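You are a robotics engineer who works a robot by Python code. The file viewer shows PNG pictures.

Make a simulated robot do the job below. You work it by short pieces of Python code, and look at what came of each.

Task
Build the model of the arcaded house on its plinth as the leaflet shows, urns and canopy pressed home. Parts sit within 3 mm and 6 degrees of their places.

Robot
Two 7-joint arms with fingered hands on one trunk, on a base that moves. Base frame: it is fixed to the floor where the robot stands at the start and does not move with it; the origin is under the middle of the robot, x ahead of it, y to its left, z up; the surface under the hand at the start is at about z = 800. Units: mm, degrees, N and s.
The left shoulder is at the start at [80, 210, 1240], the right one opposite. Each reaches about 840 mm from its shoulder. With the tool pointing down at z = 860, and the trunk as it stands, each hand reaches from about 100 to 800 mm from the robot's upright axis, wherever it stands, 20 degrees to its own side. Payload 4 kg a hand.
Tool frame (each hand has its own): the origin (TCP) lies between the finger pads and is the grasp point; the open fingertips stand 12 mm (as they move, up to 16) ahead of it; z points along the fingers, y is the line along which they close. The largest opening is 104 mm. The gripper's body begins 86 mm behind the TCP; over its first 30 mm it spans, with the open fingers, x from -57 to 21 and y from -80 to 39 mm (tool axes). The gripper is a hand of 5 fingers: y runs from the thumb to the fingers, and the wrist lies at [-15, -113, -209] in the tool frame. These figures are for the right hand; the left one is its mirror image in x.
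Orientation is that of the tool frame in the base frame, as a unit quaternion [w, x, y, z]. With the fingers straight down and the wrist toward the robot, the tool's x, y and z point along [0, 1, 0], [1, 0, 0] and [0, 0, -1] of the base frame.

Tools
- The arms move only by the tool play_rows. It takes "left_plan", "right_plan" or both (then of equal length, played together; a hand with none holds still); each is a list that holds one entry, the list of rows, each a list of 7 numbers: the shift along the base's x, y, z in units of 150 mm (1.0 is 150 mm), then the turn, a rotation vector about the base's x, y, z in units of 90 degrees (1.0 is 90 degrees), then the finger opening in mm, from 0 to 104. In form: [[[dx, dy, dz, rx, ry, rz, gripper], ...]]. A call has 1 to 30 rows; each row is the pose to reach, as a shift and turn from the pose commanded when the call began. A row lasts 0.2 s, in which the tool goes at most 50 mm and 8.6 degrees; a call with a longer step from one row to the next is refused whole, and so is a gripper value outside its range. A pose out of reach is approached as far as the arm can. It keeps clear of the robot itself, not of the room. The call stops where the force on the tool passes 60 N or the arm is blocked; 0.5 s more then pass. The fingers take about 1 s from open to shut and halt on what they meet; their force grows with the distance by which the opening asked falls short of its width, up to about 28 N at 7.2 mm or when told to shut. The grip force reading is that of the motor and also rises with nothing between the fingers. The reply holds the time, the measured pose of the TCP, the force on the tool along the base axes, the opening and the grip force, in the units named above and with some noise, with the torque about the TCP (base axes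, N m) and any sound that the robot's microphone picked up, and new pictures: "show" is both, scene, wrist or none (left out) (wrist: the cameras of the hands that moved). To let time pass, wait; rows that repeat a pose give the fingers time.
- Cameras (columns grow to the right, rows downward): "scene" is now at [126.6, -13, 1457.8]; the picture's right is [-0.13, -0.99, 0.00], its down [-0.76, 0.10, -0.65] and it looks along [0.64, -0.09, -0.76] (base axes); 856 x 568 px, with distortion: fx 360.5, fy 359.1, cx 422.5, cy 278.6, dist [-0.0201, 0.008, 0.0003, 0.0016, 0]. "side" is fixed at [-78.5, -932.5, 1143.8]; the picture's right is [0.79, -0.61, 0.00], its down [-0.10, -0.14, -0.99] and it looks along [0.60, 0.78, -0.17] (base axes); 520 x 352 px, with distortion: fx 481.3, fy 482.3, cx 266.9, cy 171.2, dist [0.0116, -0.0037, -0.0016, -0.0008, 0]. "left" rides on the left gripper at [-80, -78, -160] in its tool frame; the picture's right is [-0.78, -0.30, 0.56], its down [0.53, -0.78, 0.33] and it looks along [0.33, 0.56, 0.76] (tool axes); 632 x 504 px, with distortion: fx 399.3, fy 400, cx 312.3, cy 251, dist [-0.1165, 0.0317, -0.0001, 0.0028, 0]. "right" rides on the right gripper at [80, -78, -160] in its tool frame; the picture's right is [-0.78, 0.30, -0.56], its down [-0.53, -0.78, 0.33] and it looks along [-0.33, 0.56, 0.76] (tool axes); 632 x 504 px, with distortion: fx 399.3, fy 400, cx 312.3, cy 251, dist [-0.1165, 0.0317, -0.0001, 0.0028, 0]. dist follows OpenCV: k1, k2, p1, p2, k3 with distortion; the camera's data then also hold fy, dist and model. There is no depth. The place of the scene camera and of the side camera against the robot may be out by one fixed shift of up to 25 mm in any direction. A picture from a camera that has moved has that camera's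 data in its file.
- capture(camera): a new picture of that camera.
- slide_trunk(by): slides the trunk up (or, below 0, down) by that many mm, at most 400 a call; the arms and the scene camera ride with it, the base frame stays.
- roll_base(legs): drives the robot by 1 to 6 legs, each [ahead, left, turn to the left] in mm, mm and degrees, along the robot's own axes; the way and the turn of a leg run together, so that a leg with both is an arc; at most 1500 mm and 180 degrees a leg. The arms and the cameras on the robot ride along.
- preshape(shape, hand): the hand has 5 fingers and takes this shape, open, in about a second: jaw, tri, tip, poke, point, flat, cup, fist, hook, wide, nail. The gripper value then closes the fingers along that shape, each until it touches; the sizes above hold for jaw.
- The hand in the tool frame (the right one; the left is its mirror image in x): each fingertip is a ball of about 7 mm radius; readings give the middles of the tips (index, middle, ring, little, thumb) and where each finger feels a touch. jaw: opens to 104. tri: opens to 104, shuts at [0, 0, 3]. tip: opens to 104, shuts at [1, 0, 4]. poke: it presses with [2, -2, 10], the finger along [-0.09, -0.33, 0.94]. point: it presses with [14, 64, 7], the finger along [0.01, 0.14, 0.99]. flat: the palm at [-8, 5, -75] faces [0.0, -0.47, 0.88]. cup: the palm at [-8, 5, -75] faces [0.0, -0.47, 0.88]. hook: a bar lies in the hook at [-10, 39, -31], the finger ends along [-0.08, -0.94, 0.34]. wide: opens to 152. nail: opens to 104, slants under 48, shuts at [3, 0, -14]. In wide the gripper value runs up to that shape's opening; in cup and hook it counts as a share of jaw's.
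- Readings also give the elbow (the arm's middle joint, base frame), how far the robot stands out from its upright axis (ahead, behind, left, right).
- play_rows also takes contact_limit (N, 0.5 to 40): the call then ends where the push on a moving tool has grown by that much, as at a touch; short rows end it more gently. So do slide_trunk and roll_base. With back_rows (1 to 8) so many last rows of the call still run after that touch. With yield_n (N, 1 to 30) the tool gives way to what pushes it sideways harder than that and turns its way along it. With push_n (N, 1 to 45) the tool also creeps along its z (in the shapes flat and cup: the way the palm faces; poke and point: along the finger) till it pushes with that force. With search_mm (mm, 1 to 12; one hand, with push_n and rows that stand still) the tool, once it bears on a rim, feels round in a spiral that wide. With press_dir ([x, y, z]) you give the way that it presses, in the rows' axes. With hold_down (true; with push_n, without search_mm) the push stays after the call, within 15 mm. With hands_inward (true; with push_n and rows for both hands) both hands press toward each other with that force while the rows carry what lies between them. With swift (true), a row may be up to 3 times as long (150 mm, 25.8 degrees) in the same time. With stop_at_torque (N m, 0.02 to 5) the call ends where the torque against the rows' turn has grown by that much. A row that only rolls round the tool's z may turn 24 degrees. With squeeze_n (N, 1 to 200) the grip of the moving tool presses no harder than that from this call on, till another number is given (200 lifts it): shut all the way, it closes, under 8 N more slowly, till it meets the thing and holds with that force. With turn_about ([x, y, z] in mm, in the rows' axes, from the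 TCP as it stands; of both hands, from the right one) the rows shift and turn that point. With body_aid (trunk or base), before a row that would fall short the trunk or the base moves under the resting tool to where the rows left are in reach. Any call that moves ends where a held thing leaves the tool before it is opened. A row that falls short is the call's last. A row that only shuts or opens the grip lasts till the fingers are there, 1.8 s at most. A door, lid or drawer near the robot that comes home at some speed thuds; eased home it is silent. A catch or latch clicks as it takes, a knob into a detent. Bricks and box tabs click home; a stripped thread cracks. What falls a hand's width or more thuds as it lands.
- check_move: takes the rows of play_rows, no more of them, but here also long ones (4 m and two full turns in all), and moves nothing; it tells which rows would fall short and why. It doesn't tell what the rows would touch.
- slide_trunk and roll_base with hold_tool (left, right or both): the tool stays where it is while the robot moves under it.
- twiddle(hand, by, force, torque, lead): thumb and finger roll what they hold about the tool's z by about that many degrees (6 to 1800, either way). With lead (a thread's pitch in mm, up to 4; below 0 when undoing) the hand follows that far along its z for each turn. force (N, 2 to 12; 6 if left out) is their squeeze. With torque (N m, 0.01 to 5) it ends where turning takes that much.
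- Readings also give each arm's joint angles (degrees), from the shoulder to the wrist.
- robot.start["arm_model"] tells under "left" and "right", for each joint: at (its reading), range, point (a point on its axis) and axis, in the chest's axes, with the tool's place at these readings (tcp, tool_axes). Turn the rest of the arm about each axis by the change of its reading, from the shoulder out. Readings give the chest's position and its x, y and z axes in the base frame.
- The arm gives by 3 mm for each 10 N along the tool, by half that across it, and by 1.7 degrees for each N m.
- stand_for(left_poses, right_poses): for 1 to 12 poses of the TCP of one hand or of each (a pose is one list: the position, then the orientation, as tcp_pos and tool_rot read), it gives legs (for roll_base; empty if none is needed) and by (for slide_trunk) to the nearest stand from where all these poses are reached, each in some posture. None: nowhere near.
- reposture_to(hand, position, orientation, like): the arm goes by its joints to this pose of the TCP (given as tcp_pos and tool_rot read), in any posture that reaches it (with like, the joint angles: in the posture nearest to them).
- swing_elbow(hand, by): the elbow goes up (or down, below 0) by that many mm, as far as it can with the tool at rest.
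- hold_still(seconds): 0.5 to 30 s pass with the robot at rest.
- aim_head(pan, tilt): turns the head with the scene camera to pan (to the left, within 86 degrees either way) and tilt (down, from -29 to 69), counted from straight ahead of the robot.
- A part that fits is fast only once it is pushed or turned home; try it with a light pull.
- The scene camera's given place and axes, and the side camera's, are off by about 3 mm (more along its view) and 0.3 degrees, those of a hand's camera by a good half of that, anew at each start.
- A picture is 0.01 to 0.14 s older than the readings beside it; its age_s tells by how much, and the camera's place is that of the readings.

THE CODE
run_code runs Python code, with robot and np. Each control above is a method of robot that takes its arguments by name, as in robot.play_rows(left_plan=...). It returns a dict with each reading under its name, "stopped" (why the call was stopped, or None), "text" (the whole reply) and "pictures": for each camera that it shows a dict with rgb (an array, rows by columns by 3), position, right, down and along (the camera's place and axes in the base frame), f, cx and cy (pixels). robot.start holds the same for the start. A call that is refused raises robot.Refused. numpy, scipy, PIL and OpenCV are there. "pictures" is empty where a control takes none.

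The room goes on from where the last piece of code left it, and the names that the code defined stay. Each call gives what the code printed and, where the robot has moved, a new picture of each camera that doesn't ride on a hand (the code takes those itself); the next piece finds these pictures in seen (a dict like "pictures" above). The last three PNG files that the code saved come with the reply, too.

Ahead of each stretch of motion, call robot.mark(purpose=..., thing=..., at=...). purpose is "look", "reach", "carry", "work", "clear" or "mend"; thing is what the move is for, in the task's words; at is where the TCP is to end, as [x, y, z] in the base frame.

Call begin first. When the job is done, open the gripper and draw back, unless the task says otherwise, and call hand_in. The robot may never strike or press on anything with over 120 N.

Request:
begin()

```text
The code runs in /workdir/runs/start0.
time: 0.0
left_tcp_pos: [482.6, 173.1, 1057.6]
left_tool_rot: [0.0, 0.707, 0.708, -0.001]
left_contact_force: [0.5, 0.3, 0.7]
left_moment: [0.03, 0.02, 0.01]
left_finger_gap: 103.8
left_finger_force: 0.1
left_shape: jaw
left_fingertips: [[-6.7, 57.8, 3.0], [11.1, 58.4, 3.4], [28.2, 59.7, 0.5], [42.4, 57.2, -19.2], [-0.3, -59.5, 2.0]]
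left_joint angles: [-15.0, 39.0, 13.1, 115.0, -10.4, -115.4, -5.7]
left_elbow: [250.1, 161.4, 995.5]
right_tcp_pos: [528.8, -269.9, 1033.9]
right_tool_rot: [-0.002, 0.707, 0.707, 0.0]
right_contact_force: [0.1, 0.0, -0.3]
right_moment: [-0.04, -0.04, -0.05]
right_finger_gap: 103.5
right_finger_force: 0.1
right_shape: jaw
right_fingertips: [[5.9, 58.2, 3.2], [-11.0, 58.8, 3.9], [-28.0, 58.4, -0.4], [-42.8, 56.4, -19.7], [0.8, -59.3, 2.0]]
right_joint angles: [10.2, 39.2, 2.9, 103.3, 6.3, -106.1, -9.3]
right_elbow: [248.2, -238.6, 994.1]
trunk travel left (down, up): [-615.0, 225.0]
robot x, y, heading: [1.2, -0.8, -0.3]
stands out: [605.0, 270.0, 289.0, 331.0]
chest position: [2.6, -0.1, 1238.9]
chest axes: [[1.0, 0.0, -0.0026], [0.0, 1.0, 0.0003], [0.0026, -0.0003, 1.0]]
head pan, tilt: [-7.6, 49.6]
at 0 s; pictures: scene, side
```

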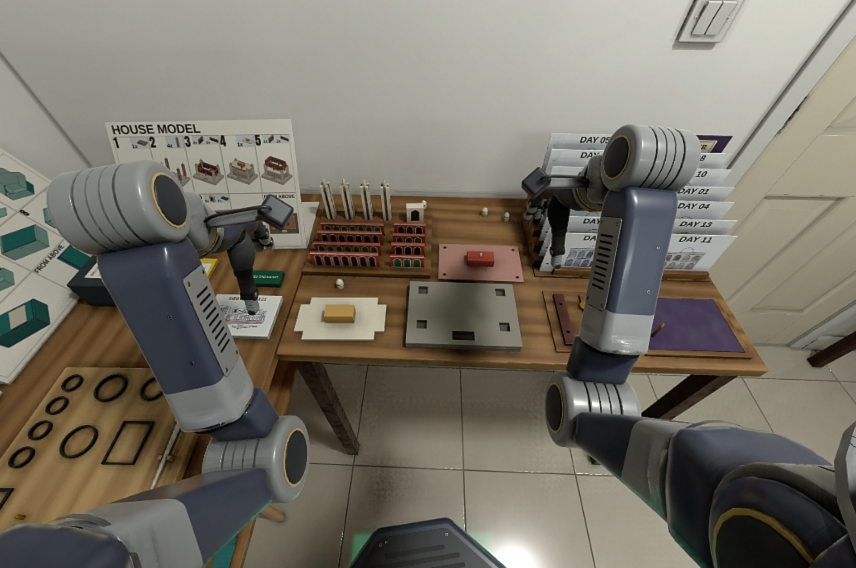

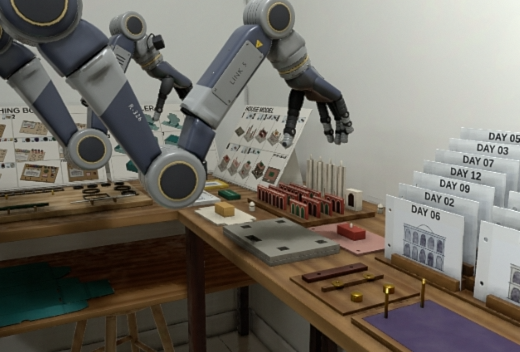

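```python
from PIL import Image
import cv2, os, json
print(robot.start.keys())
print(robot.start['arm_model'])
def save(p,name,box=None,s=1):
    im=Image.fromarray(p['rgb'] if isinstance(p,dict) else p)
    if box: im=im.crop(box)
    if s!=1: im=im.resize((int(im.width*s),int(im.height*s)),Image.LANCZOS)
    im.save(name)
L0=robot.capture(camera='left'); R0=robot.capture(camera='right')
print(L0.keys())
print({k:v for k,v in L0['pictures']['left'].items() if k!='rgb'})
save(L0['pictures']['left'],'l.png',s=2)
save(R0['pictures']['right'],'r.png',s=2)
S0=robot.start['pictures']['scene']
save(S0,'s.png',(270,160,570,370),4)
```

```text
dict_keys(['stopped', 'text', 'time', 'left_tcp_pos', 'left_tool_rot', 'left_contact_force', 'left_moment', 'left_finger_gap', 'left_finger_force', 'left_shape', 'left_fingertips', 'left_joint angles', 'left_elbow', 'right_tcp_pos', 'right_tool_rot', 'right_contact_force', 'right_moment', 'right_finger_gap', 'right_finger_force', 'right_shape', 'right_fingertips', 'right_joint angles', 'right_elbow', 'trunk travel left (down, up)', 'robot x, y, heading', 'stands out', 'chest position', 'chest axes', 'head pan, tilt', 'pictures', 'arm_model'])
{'left': {'at': [-15.01, 39.03, 13.08, 115.02, -10.41, -115.43, -5.68], 'range': [[-107.0, 107.0], [-66.0, 124.0], [-147.0, 147.0], [2.0, 147.0], [-164.0, 164.0], [-115.0, 115.0], [-172.0, 172.0]], 'point': [[76.5, 210.5, 70.2], [76.7, 210.4, 0.2], [131.6, 195.7, -69.5], [244.0, 161.0, -244.6], [270.1, 172.4, -150.8], [363.0, 190.7, 29.9], [405.4, 190.6, -25.8]], 'axis': [[-0.0026, 0.0003, 1.0], [-0.2589, -0.9659, -0.0004], [-0.6103, 0.1633, 0.7752], [-0.0828, -0.9863, 0.1426], [-0.4557, -0.0898, -0.8856], [0.0787, -0.9951, 0.0603], [-0.605, 0.0004, 0.7962]], 'slides': [False, False, False, False, False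, False, False], 'tcp': [477.4, 175.6, -178.9], 'tool_axes': [[0.0, 1.0, -0.0005], [1.0, 0.0, 0.004], [0.004, -0.0005, -1.0]]}, 'right': {'at': [10.21, 39.17, 2.91, 103.33, 6.28, -106.07, -9.33], 'range': [[-107.0, 107.0], [-66.0, 124.0], [-147.0, 147.0], [2.0, 147.0], [-164.0, 164.0], [-115.0, 115.0], [-172.0, 172.0]], 'point': [[76.5, -209.5, 70.4], [76.7, -209.6, 0.4], [132.8, -219.7, -69.2], [248.8, -239.5, -244.4], [289.6, -251.4, -156.0], [409.4, -283.3, 6.0], [451.8, -283.2, -49.7]], 'axis': [[0.0026, -0.0003, -1.0], [-0.1772, -0.9842, -0.0001], [0.6237, -0.1122, -0.7736], [-0.2156, -0.9759, -0.0323], [0.5873, -0.1561, 0.7941], [-0.129, -0.9867, -0.0985], [0.6052, 0.0003, -0.7961]], 'slides': [False, False, False, False, False, False, False], 'tcp': [523.8, -268.2, -202.7], 'tool_axes': [[0.0, 1.0, 0.0004], [1.0, 0.0, 0.0043], [0.0043, 0.0004, -1.0]]}}
dict_keys(['stopped', 'text', 'taken', 'pictures'])
{'position': array([ 406.4,   94.2, 1218. ]), 'right': array([-0.2979, -0.7764, -0.5554]), 'down': array([-0.777 ,  0.5352, -0.3315]), 'along': array([ 0.5546,  0.3328, -0.7627]), 'f': 399.3, 'cx': 312.3, 'cy': 251.0, 'fy': 400.0, 'dist': array([-1.165e-01,  3.170e-02, -1.000e-04,  2.800e-03,  0.000e+00]), 'model': 'radial', 'age_s': 0.027}
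at 0 s; pictures: l.png, r.png, s.png
```

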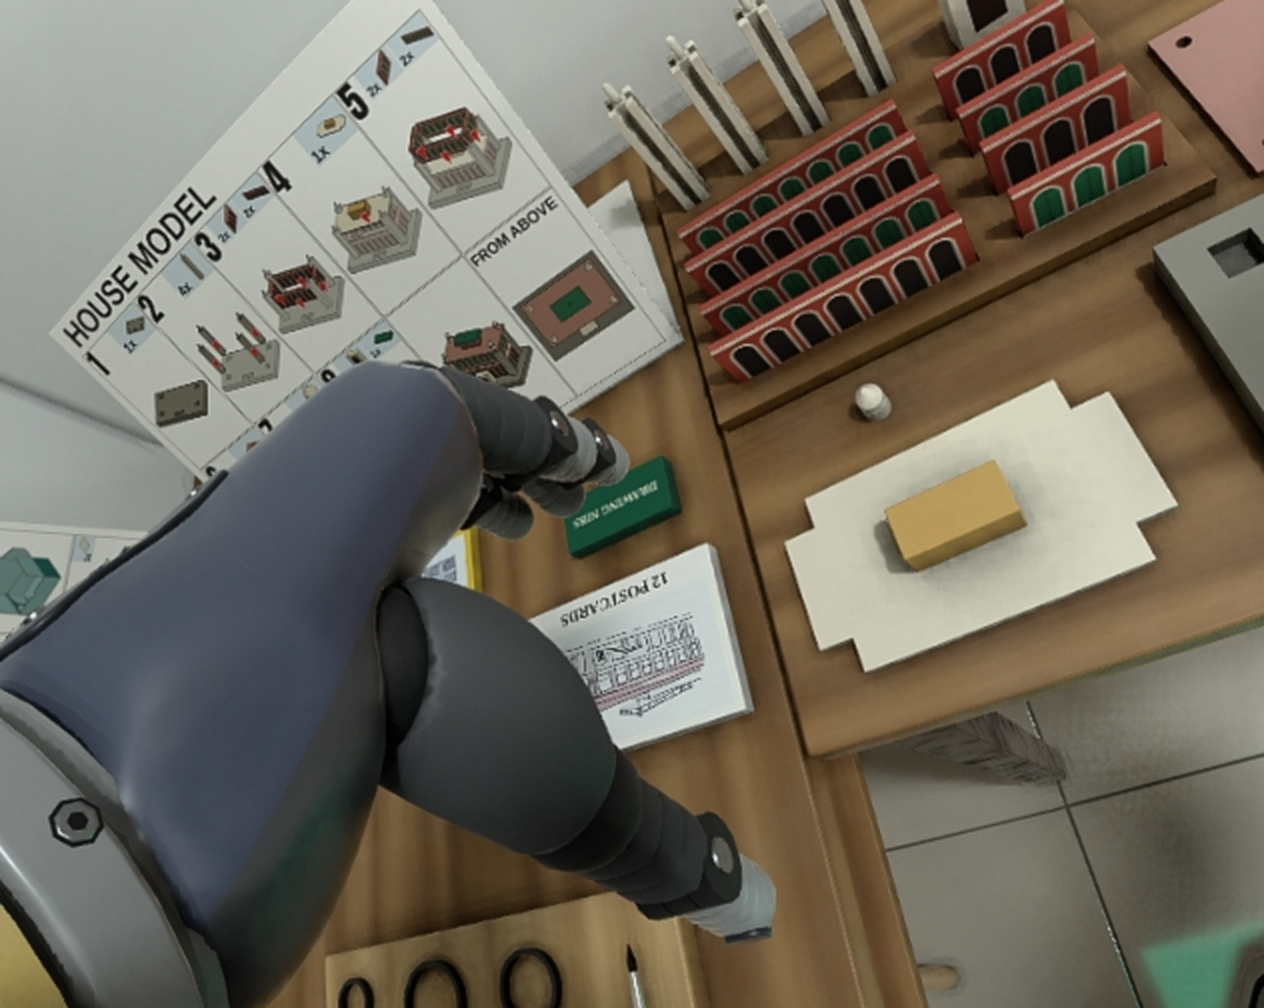

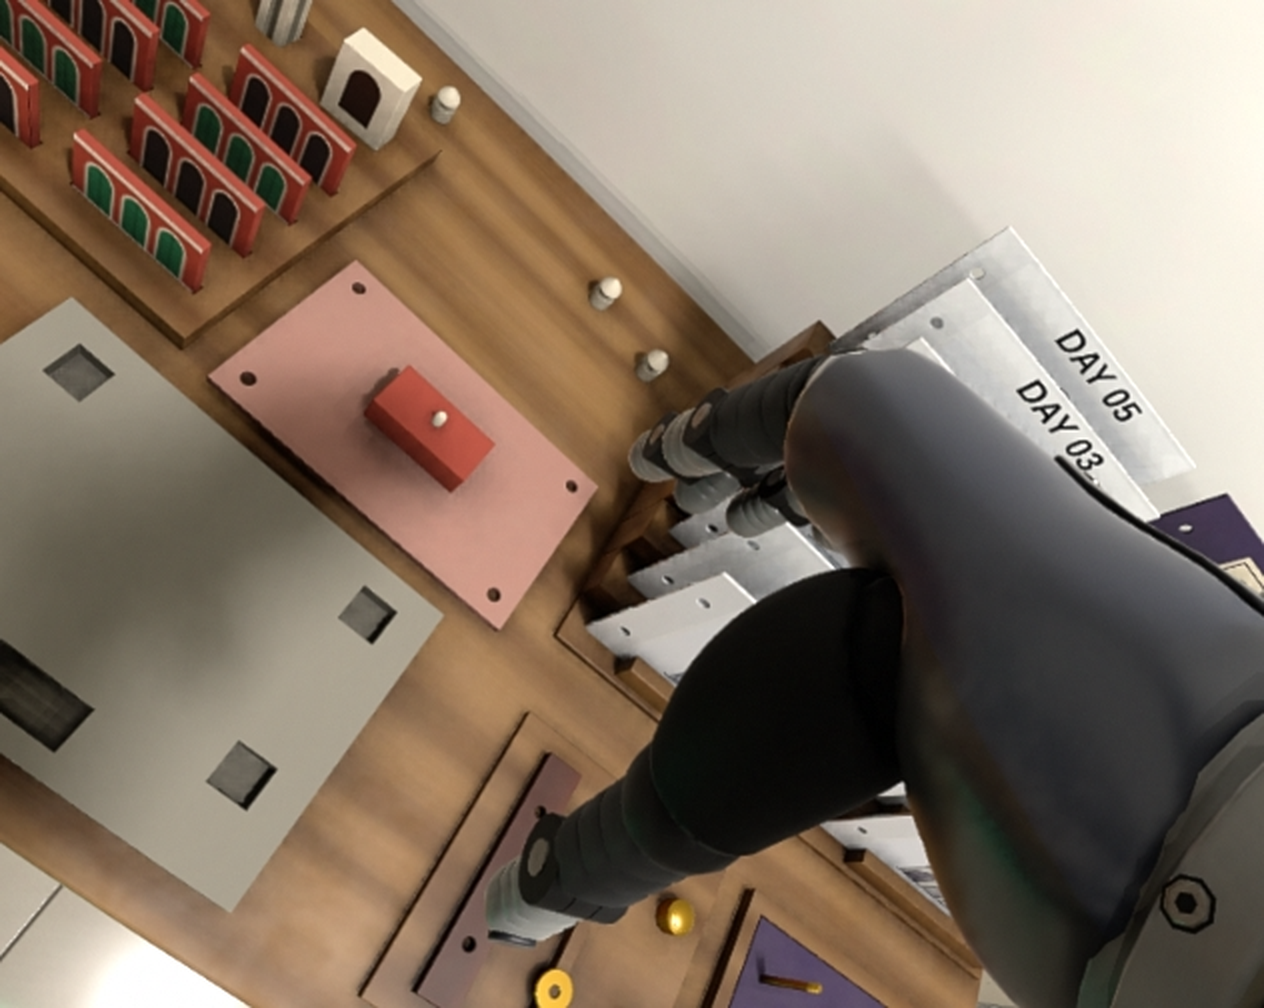

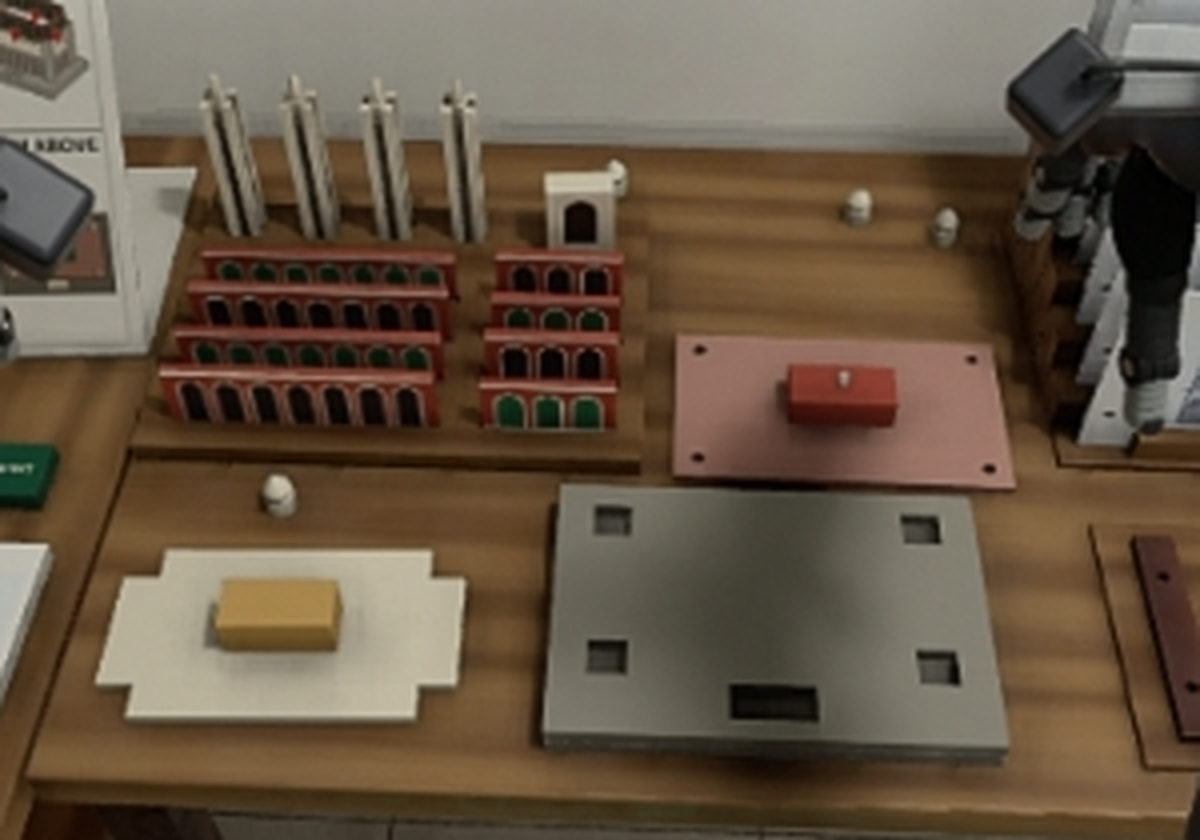

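```python
def cap(cam,n=1):
    ps=[robot.capture(camera=cam)['pictures'][cam] for _ in range(n)]
    p=dict(ps[-1]); p['rgb']=np.clip(np.mean([q['rgb'].astype(float) for q in ps],0)+.5,0,255).astype(np.uint8)
    return p
PL0=cap('left',6); PR0=cap('right',6); PS0=cap('scene',6); PD0=cap('side',6)
src=np.float32([[25,166],[197,-12],[335,168],[163,292]])
src=np.float32([[25,166],[203,-15],[335,172],[150,295]])
H=cv2.getPerspectiveTransform(src,np.float32([[50,50],[1450,50],[1450,1050],[50,1050]]))
im=cv2.warpPerspective(PL0['rgb'],H,(1500,1100),flags=cv2.INTER_CUBIC)
save(im,'a.png')
save(PS0,'b.png',(95,110,325,260),6)
save(PD0,'c.png',(180,90,420,320),5)
print({k:v for k,v in PS0.items() if k!='rgb'})
```

```text
{'position': array([ 126.6,  -13. , 1457.8]), 'right': array([-0.1327, -0.9912,  0.    ]), 'down': array([-0.7568,  0.1013, -0.6458]), 'along': array([ 0.6401, -0.0857, -0.7635]), 'f': 360.5, 'cx': 422.5, 'cy': 278.6, 'fy': 359.1, 'dist': array([-0.0201,  0.008 ,  0.0003,  0.0016,  0.    ]), 'model': 'radial', 'age_s': 0.029}
at 0 s; pictures: a.png, b.png, c.png
```

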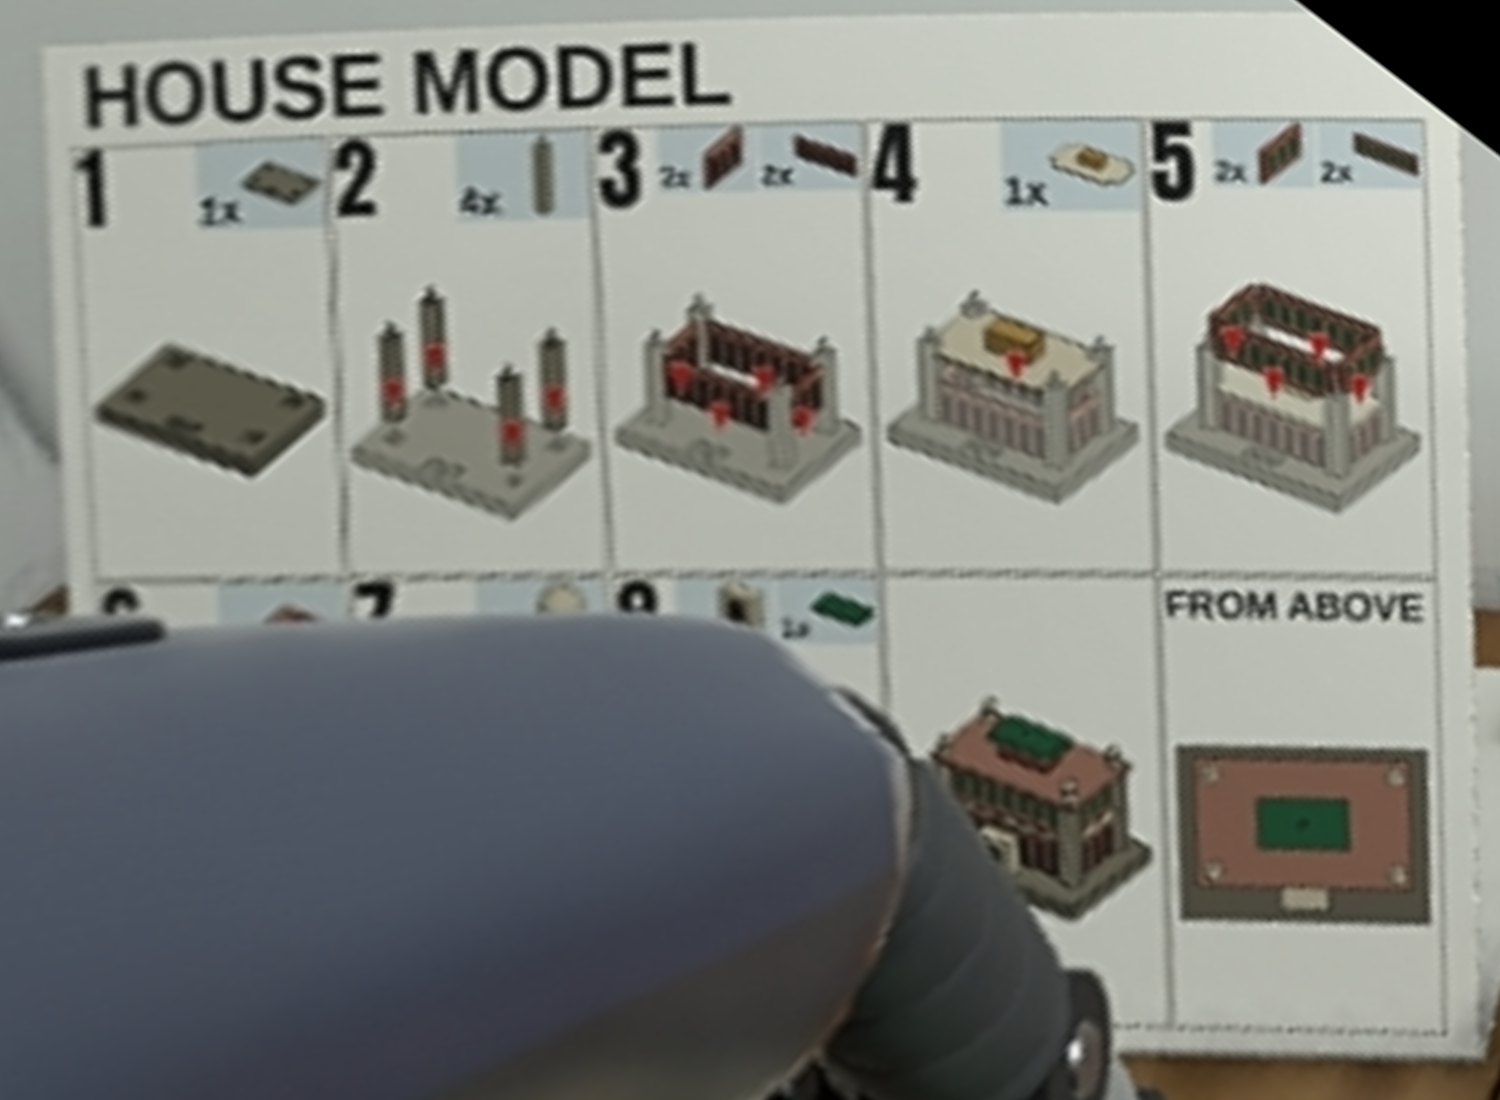

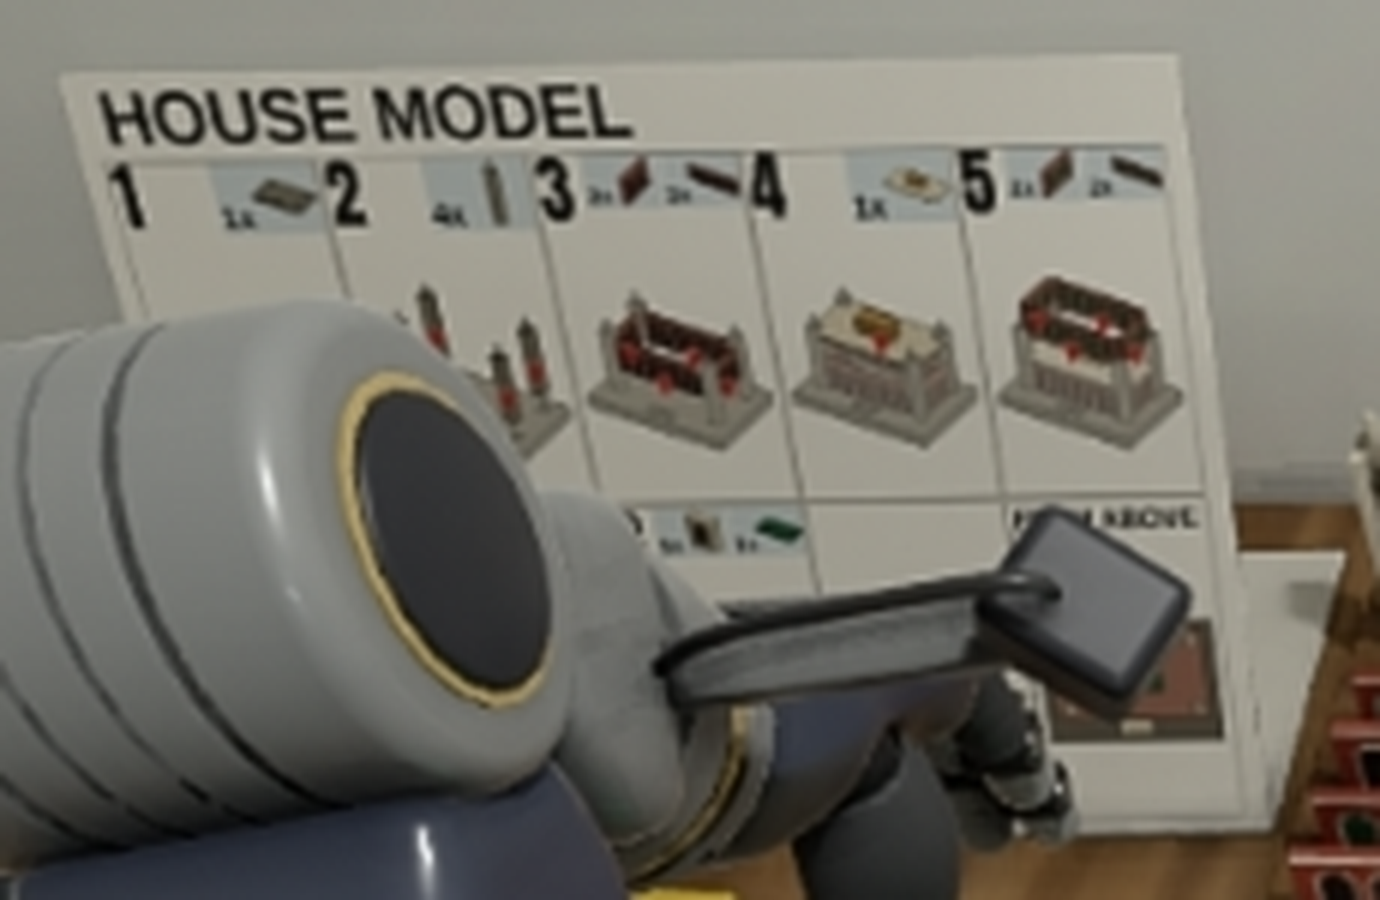

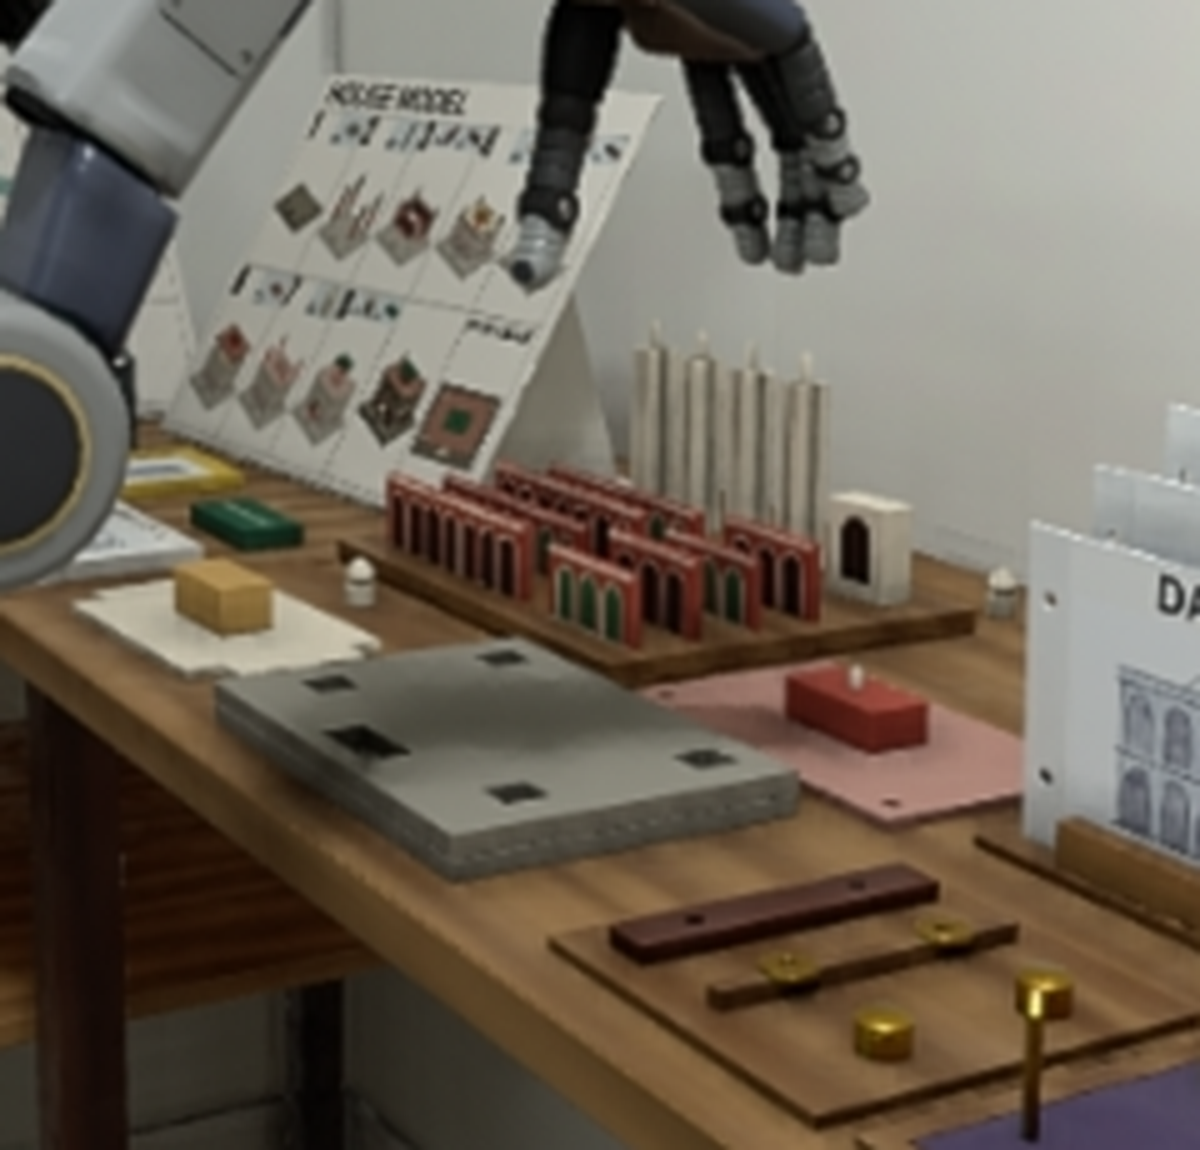

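```python
save(PS0,'a.png',(500,110,800,400),4)
save(PS0,'b.png',(0,180,330,540),3.5)
save(PD0,'c.png',None,3)
```

```text
at 0 s; pictures: a.png, b.png, c.png
```

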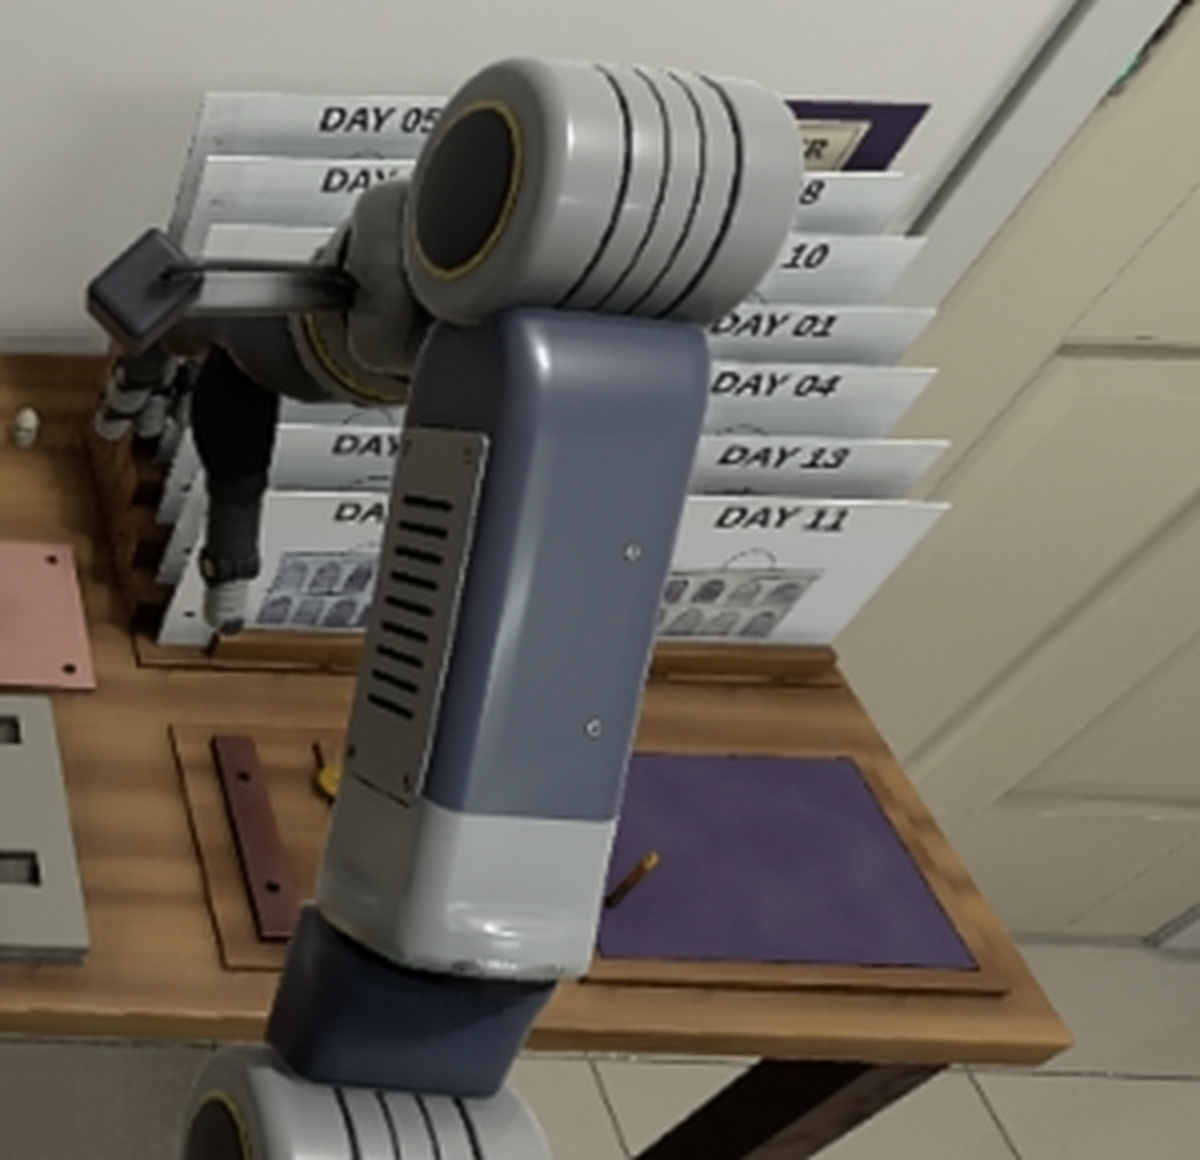

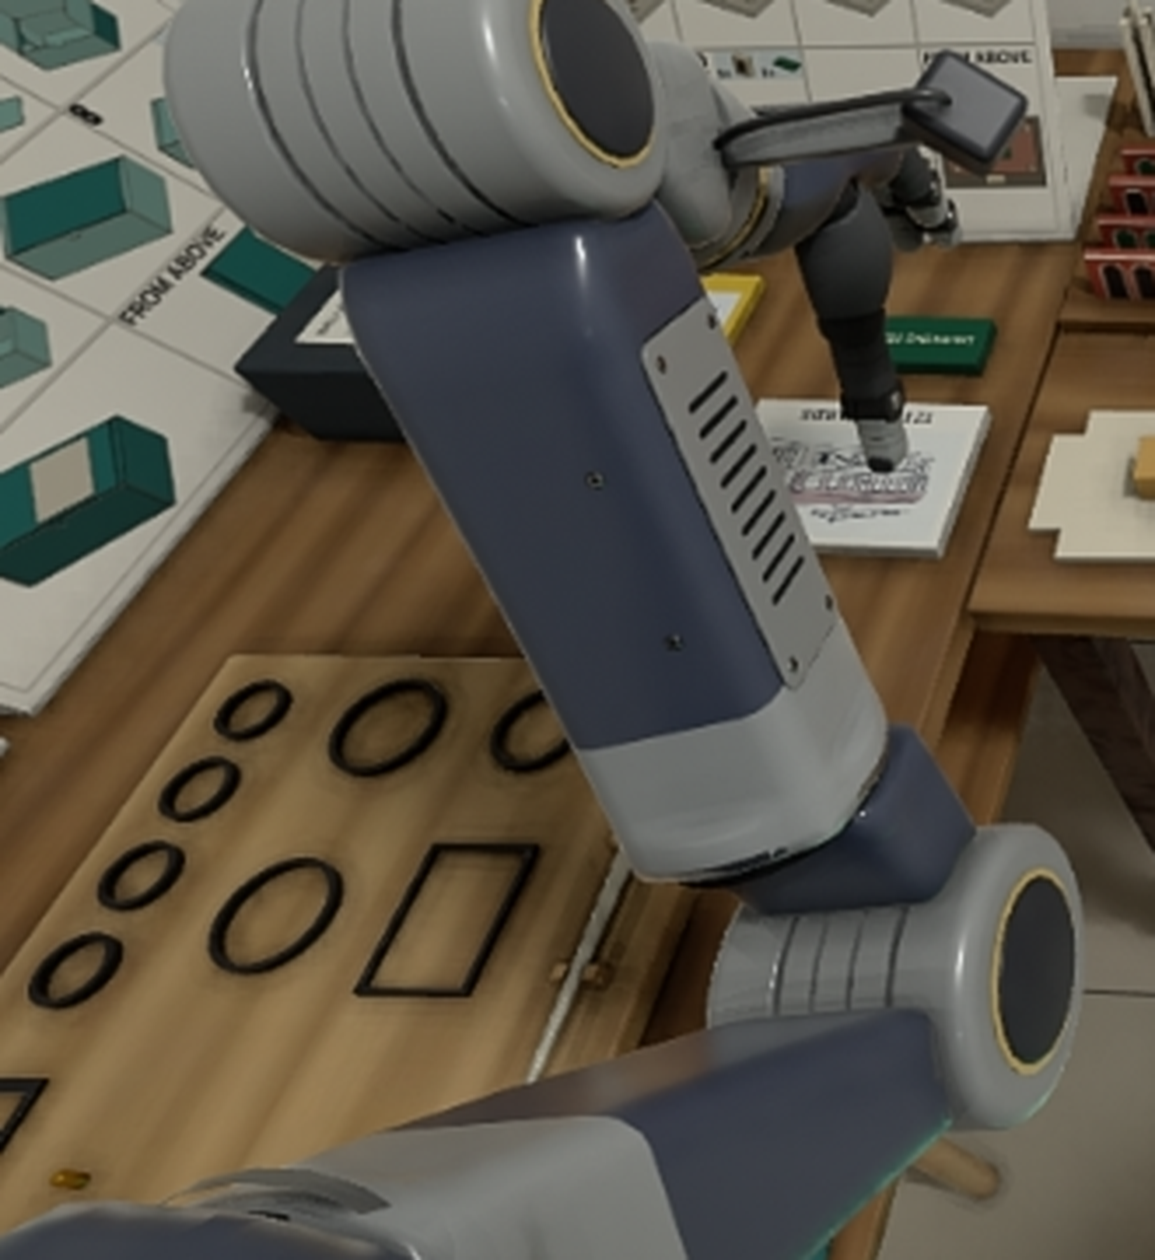

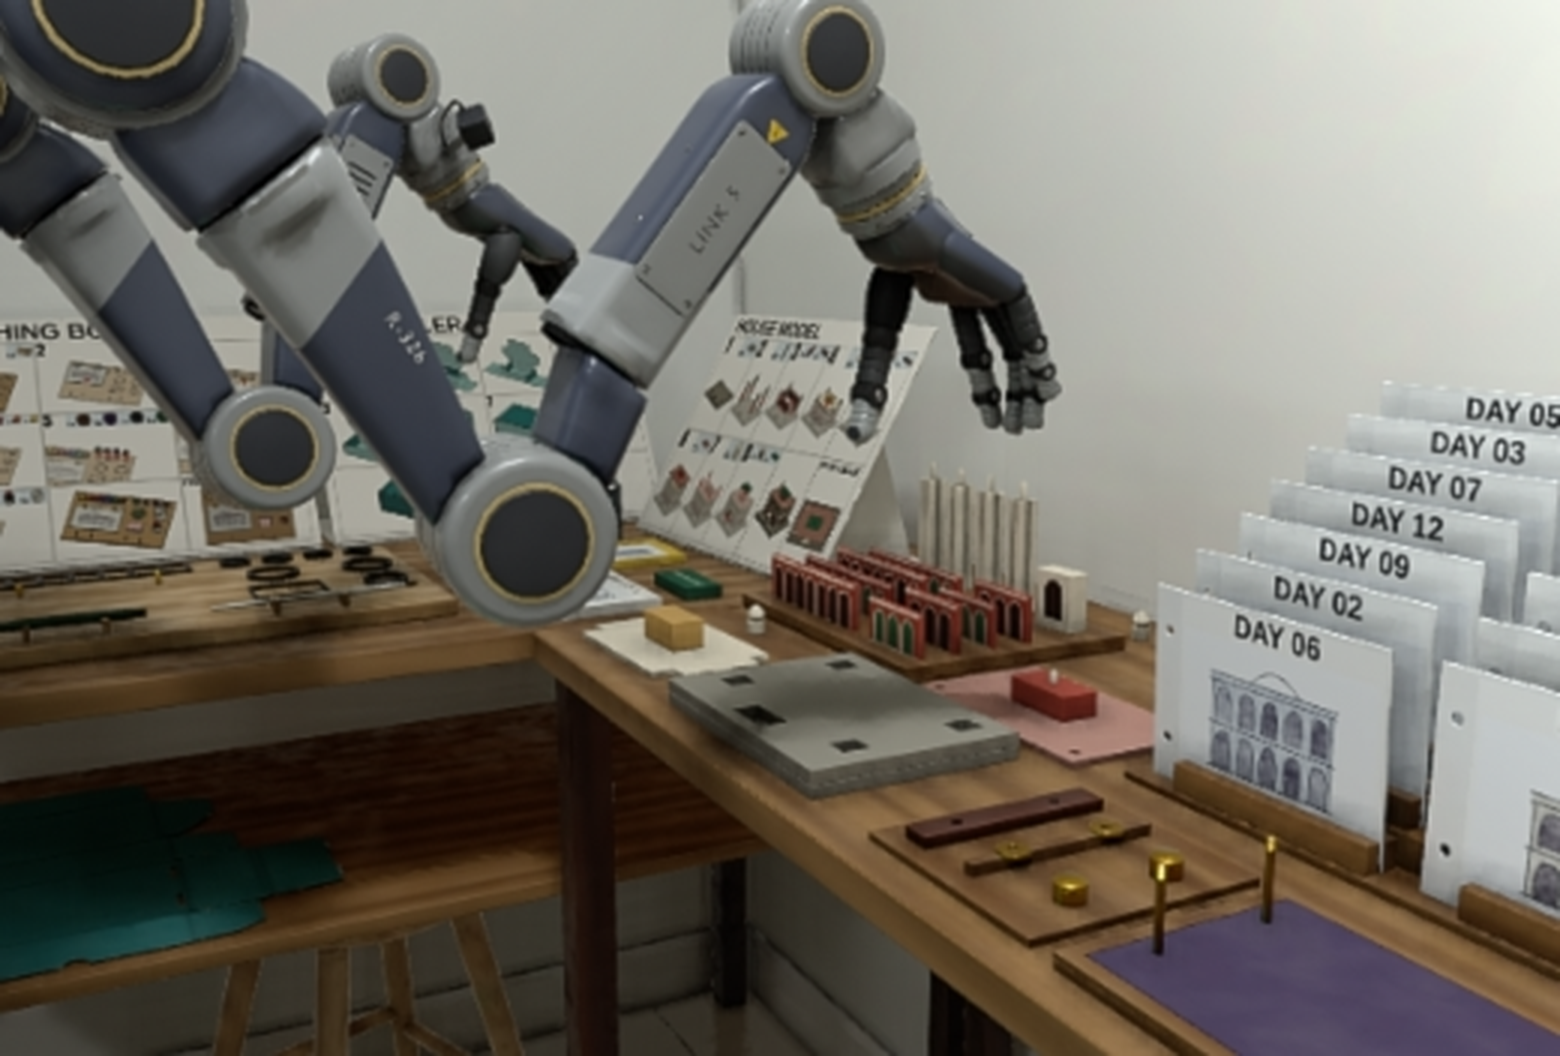

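```python
from scipy.spatial.transform import Rotation as Rot
from scipy.optimize import least_squares
from PIL import ImageDraw
def K(p): return np.array([[p['f'],0,p['cx']],[0,p.get('fy',p['f']),p['cy']],[0,0,1.]])
def Rm(p):
    M=np.array([p['right'],p['down'],p['along']],float); u,s,vt=np.linalg.svd(M); return u@vt
def ray(p,uv):
    uv=np.array(uv,float).reshape(-1,1,2)
    n=cv2.undistortPointsIter(uv,K(p),np.array(p['dist'],float),None,None,(3,50,1e-9)).reshape(-1,2)
    d=np.c_[n,np.ones(len(n))]@Rm(p); return d/np.linalg.norm(d,axis=1)[:,None]
def proj(p,X):
    X=np.array(X,float).reshape(-1,3); c=(X-p['position'])@Rm(p).T
    x=c[:,0]/c[:,2]; y=c[:,1]/c[:,2]; k1,k2,p1,p2,k3=p['dist']; r2=x*x+y*y
    f=1+k1*r2+k2*r2*r2+k3*r2**3
    xd=x*f+2*p1*x*y+p2*(r2+2*x*x); yd=y*f+p1*(r2+2*y*y)+2*p2*x*y
    return np.c_[p['f']*xd+p['cx'],p.get('fy',p['f'])*yd+p['cy']]
def onz(p,uv,z):
    d=ray(p,uv); t=(z-p['position'][2])/d[:,2]; return p['position']+d*t[:,None]
def tri(obs):
    A=np.zeros((3,3)); b=np.zeros(3)
    for p,uv in obs:
        d=ray(p,uv)[0]; M=np.eye(3)-np.outer(d,d); A+=M; b+=M@p['position']
    X=np.linalg.solve(A,b)
    return X,[np.round(proj(p,X)[0]-uv,1) for p,uv in obs]
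def ortho(p,z,x0,x1,y0,y1,s=4,grid=20,name=None):
    # picture: up=+x, left=+y
    xs=x1-(np.arange(int((x1-x0)*s))+.5)/s; ys=y1-(np.arange(int((y1-y0)*s))+.5)/s
    Y,X=np.meshgrid(ys,xs); uv=proj(p,np.c_[X.ravel(),Y.ravel(),np.full(X.size,z)]).astype(np.float32)
    im=cv2.remap(p['rgb'],uv[:,0].reshape(X.shape),uv[:,1].reshape(X.shape),cv2.INTER_CUBIC)
    I=Image.fromarray(im); d=ImageDraw.Draw(I)
    if grid:
        for x in range(int(np.ceil(x0/grid))*grid,int(x1)+1,grid):
            d.text((1,(x1-x)*s-5),str(x),fill=(255,255,0))
            for y in range(int(np.ceil(y0/grid))*grid,int(y1)+1,grid):
                u,v=(y1-y)*s,(x1-x)*s; d.line([u-3,v,u+3,v],fill=(0,255,255)); d.line([u,v-3,u,v+3],fill=(0,255,255))
        for y in range(int(np.ceil(y0/grid))*grid,int(y1)+1,grid): d.text(((y1-y)*s-8,1),str(y),fill=(255,255,0))
    if name: I.save(name)
    return I
def zoom(p,box,s,name=None,pts=None,segs=None,grid=20,gain=1):
    x0,y0,x1,y1=[int(v) for v in box]
    M=np.array([[s,0,(-x0+.5)*s-.5],[0,s,(-y0+.5)*s-.5]],float)
    im=cv2.warpAffine(p['rgb'],M,(int((x1-x0)*s),int((y1-y0)*s)),flags=cv2.INTER_CUBIC)
    if gain!=1: im=(255*(im/255.)**(1/gain)).astype(np.uint8)
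    I=Image.fromarray(im); d=ImageDraw.Draw(I)
    f=lambda uv:((uv[0]-x0+.5)*s-.5,(uv[1]-y0+.5)*s-.5)
    if grid:
        for u in range(int(np.ceil(x0/grid))*grid,x1,grid):
            a=f((u,0))[0]; d.line([a,0,a,8],fill=(255,255,0)); d.text((a+2,8),str(u),fill=(255,255,0))
        for v in range(int(np.ceil(y0/grid))*grid,y1,grid):
            a=f((0,v))[1]; d.line([0,a,8,a],fill=(255,255,0)); d.text((10,a-5),str(v),fill=(255,255,0))
    if pts is not None:
        for uv in proj(p,pts):
            a,b=f(uv); d.ellipse([a-2,b-2,a+2,b+2],fill=(0,255,255))
    if segs is not None:
        for A,B in segs:
            q=proj(p,np.linspace(A,B,8)); d.line([f(uv) for uv in q],fill=(0,255,255))
    if name: I.save(name)
    return I
zoom(PR0,(0,120,320,470),4,'a.png')
zoom(PL0,(280,0,632,350),4,'b.png')
zoom(PS0,(280,170,540,360),6,'c.png')
```

```text
at 0 s; pictures: a.png, b.png, c.png
```

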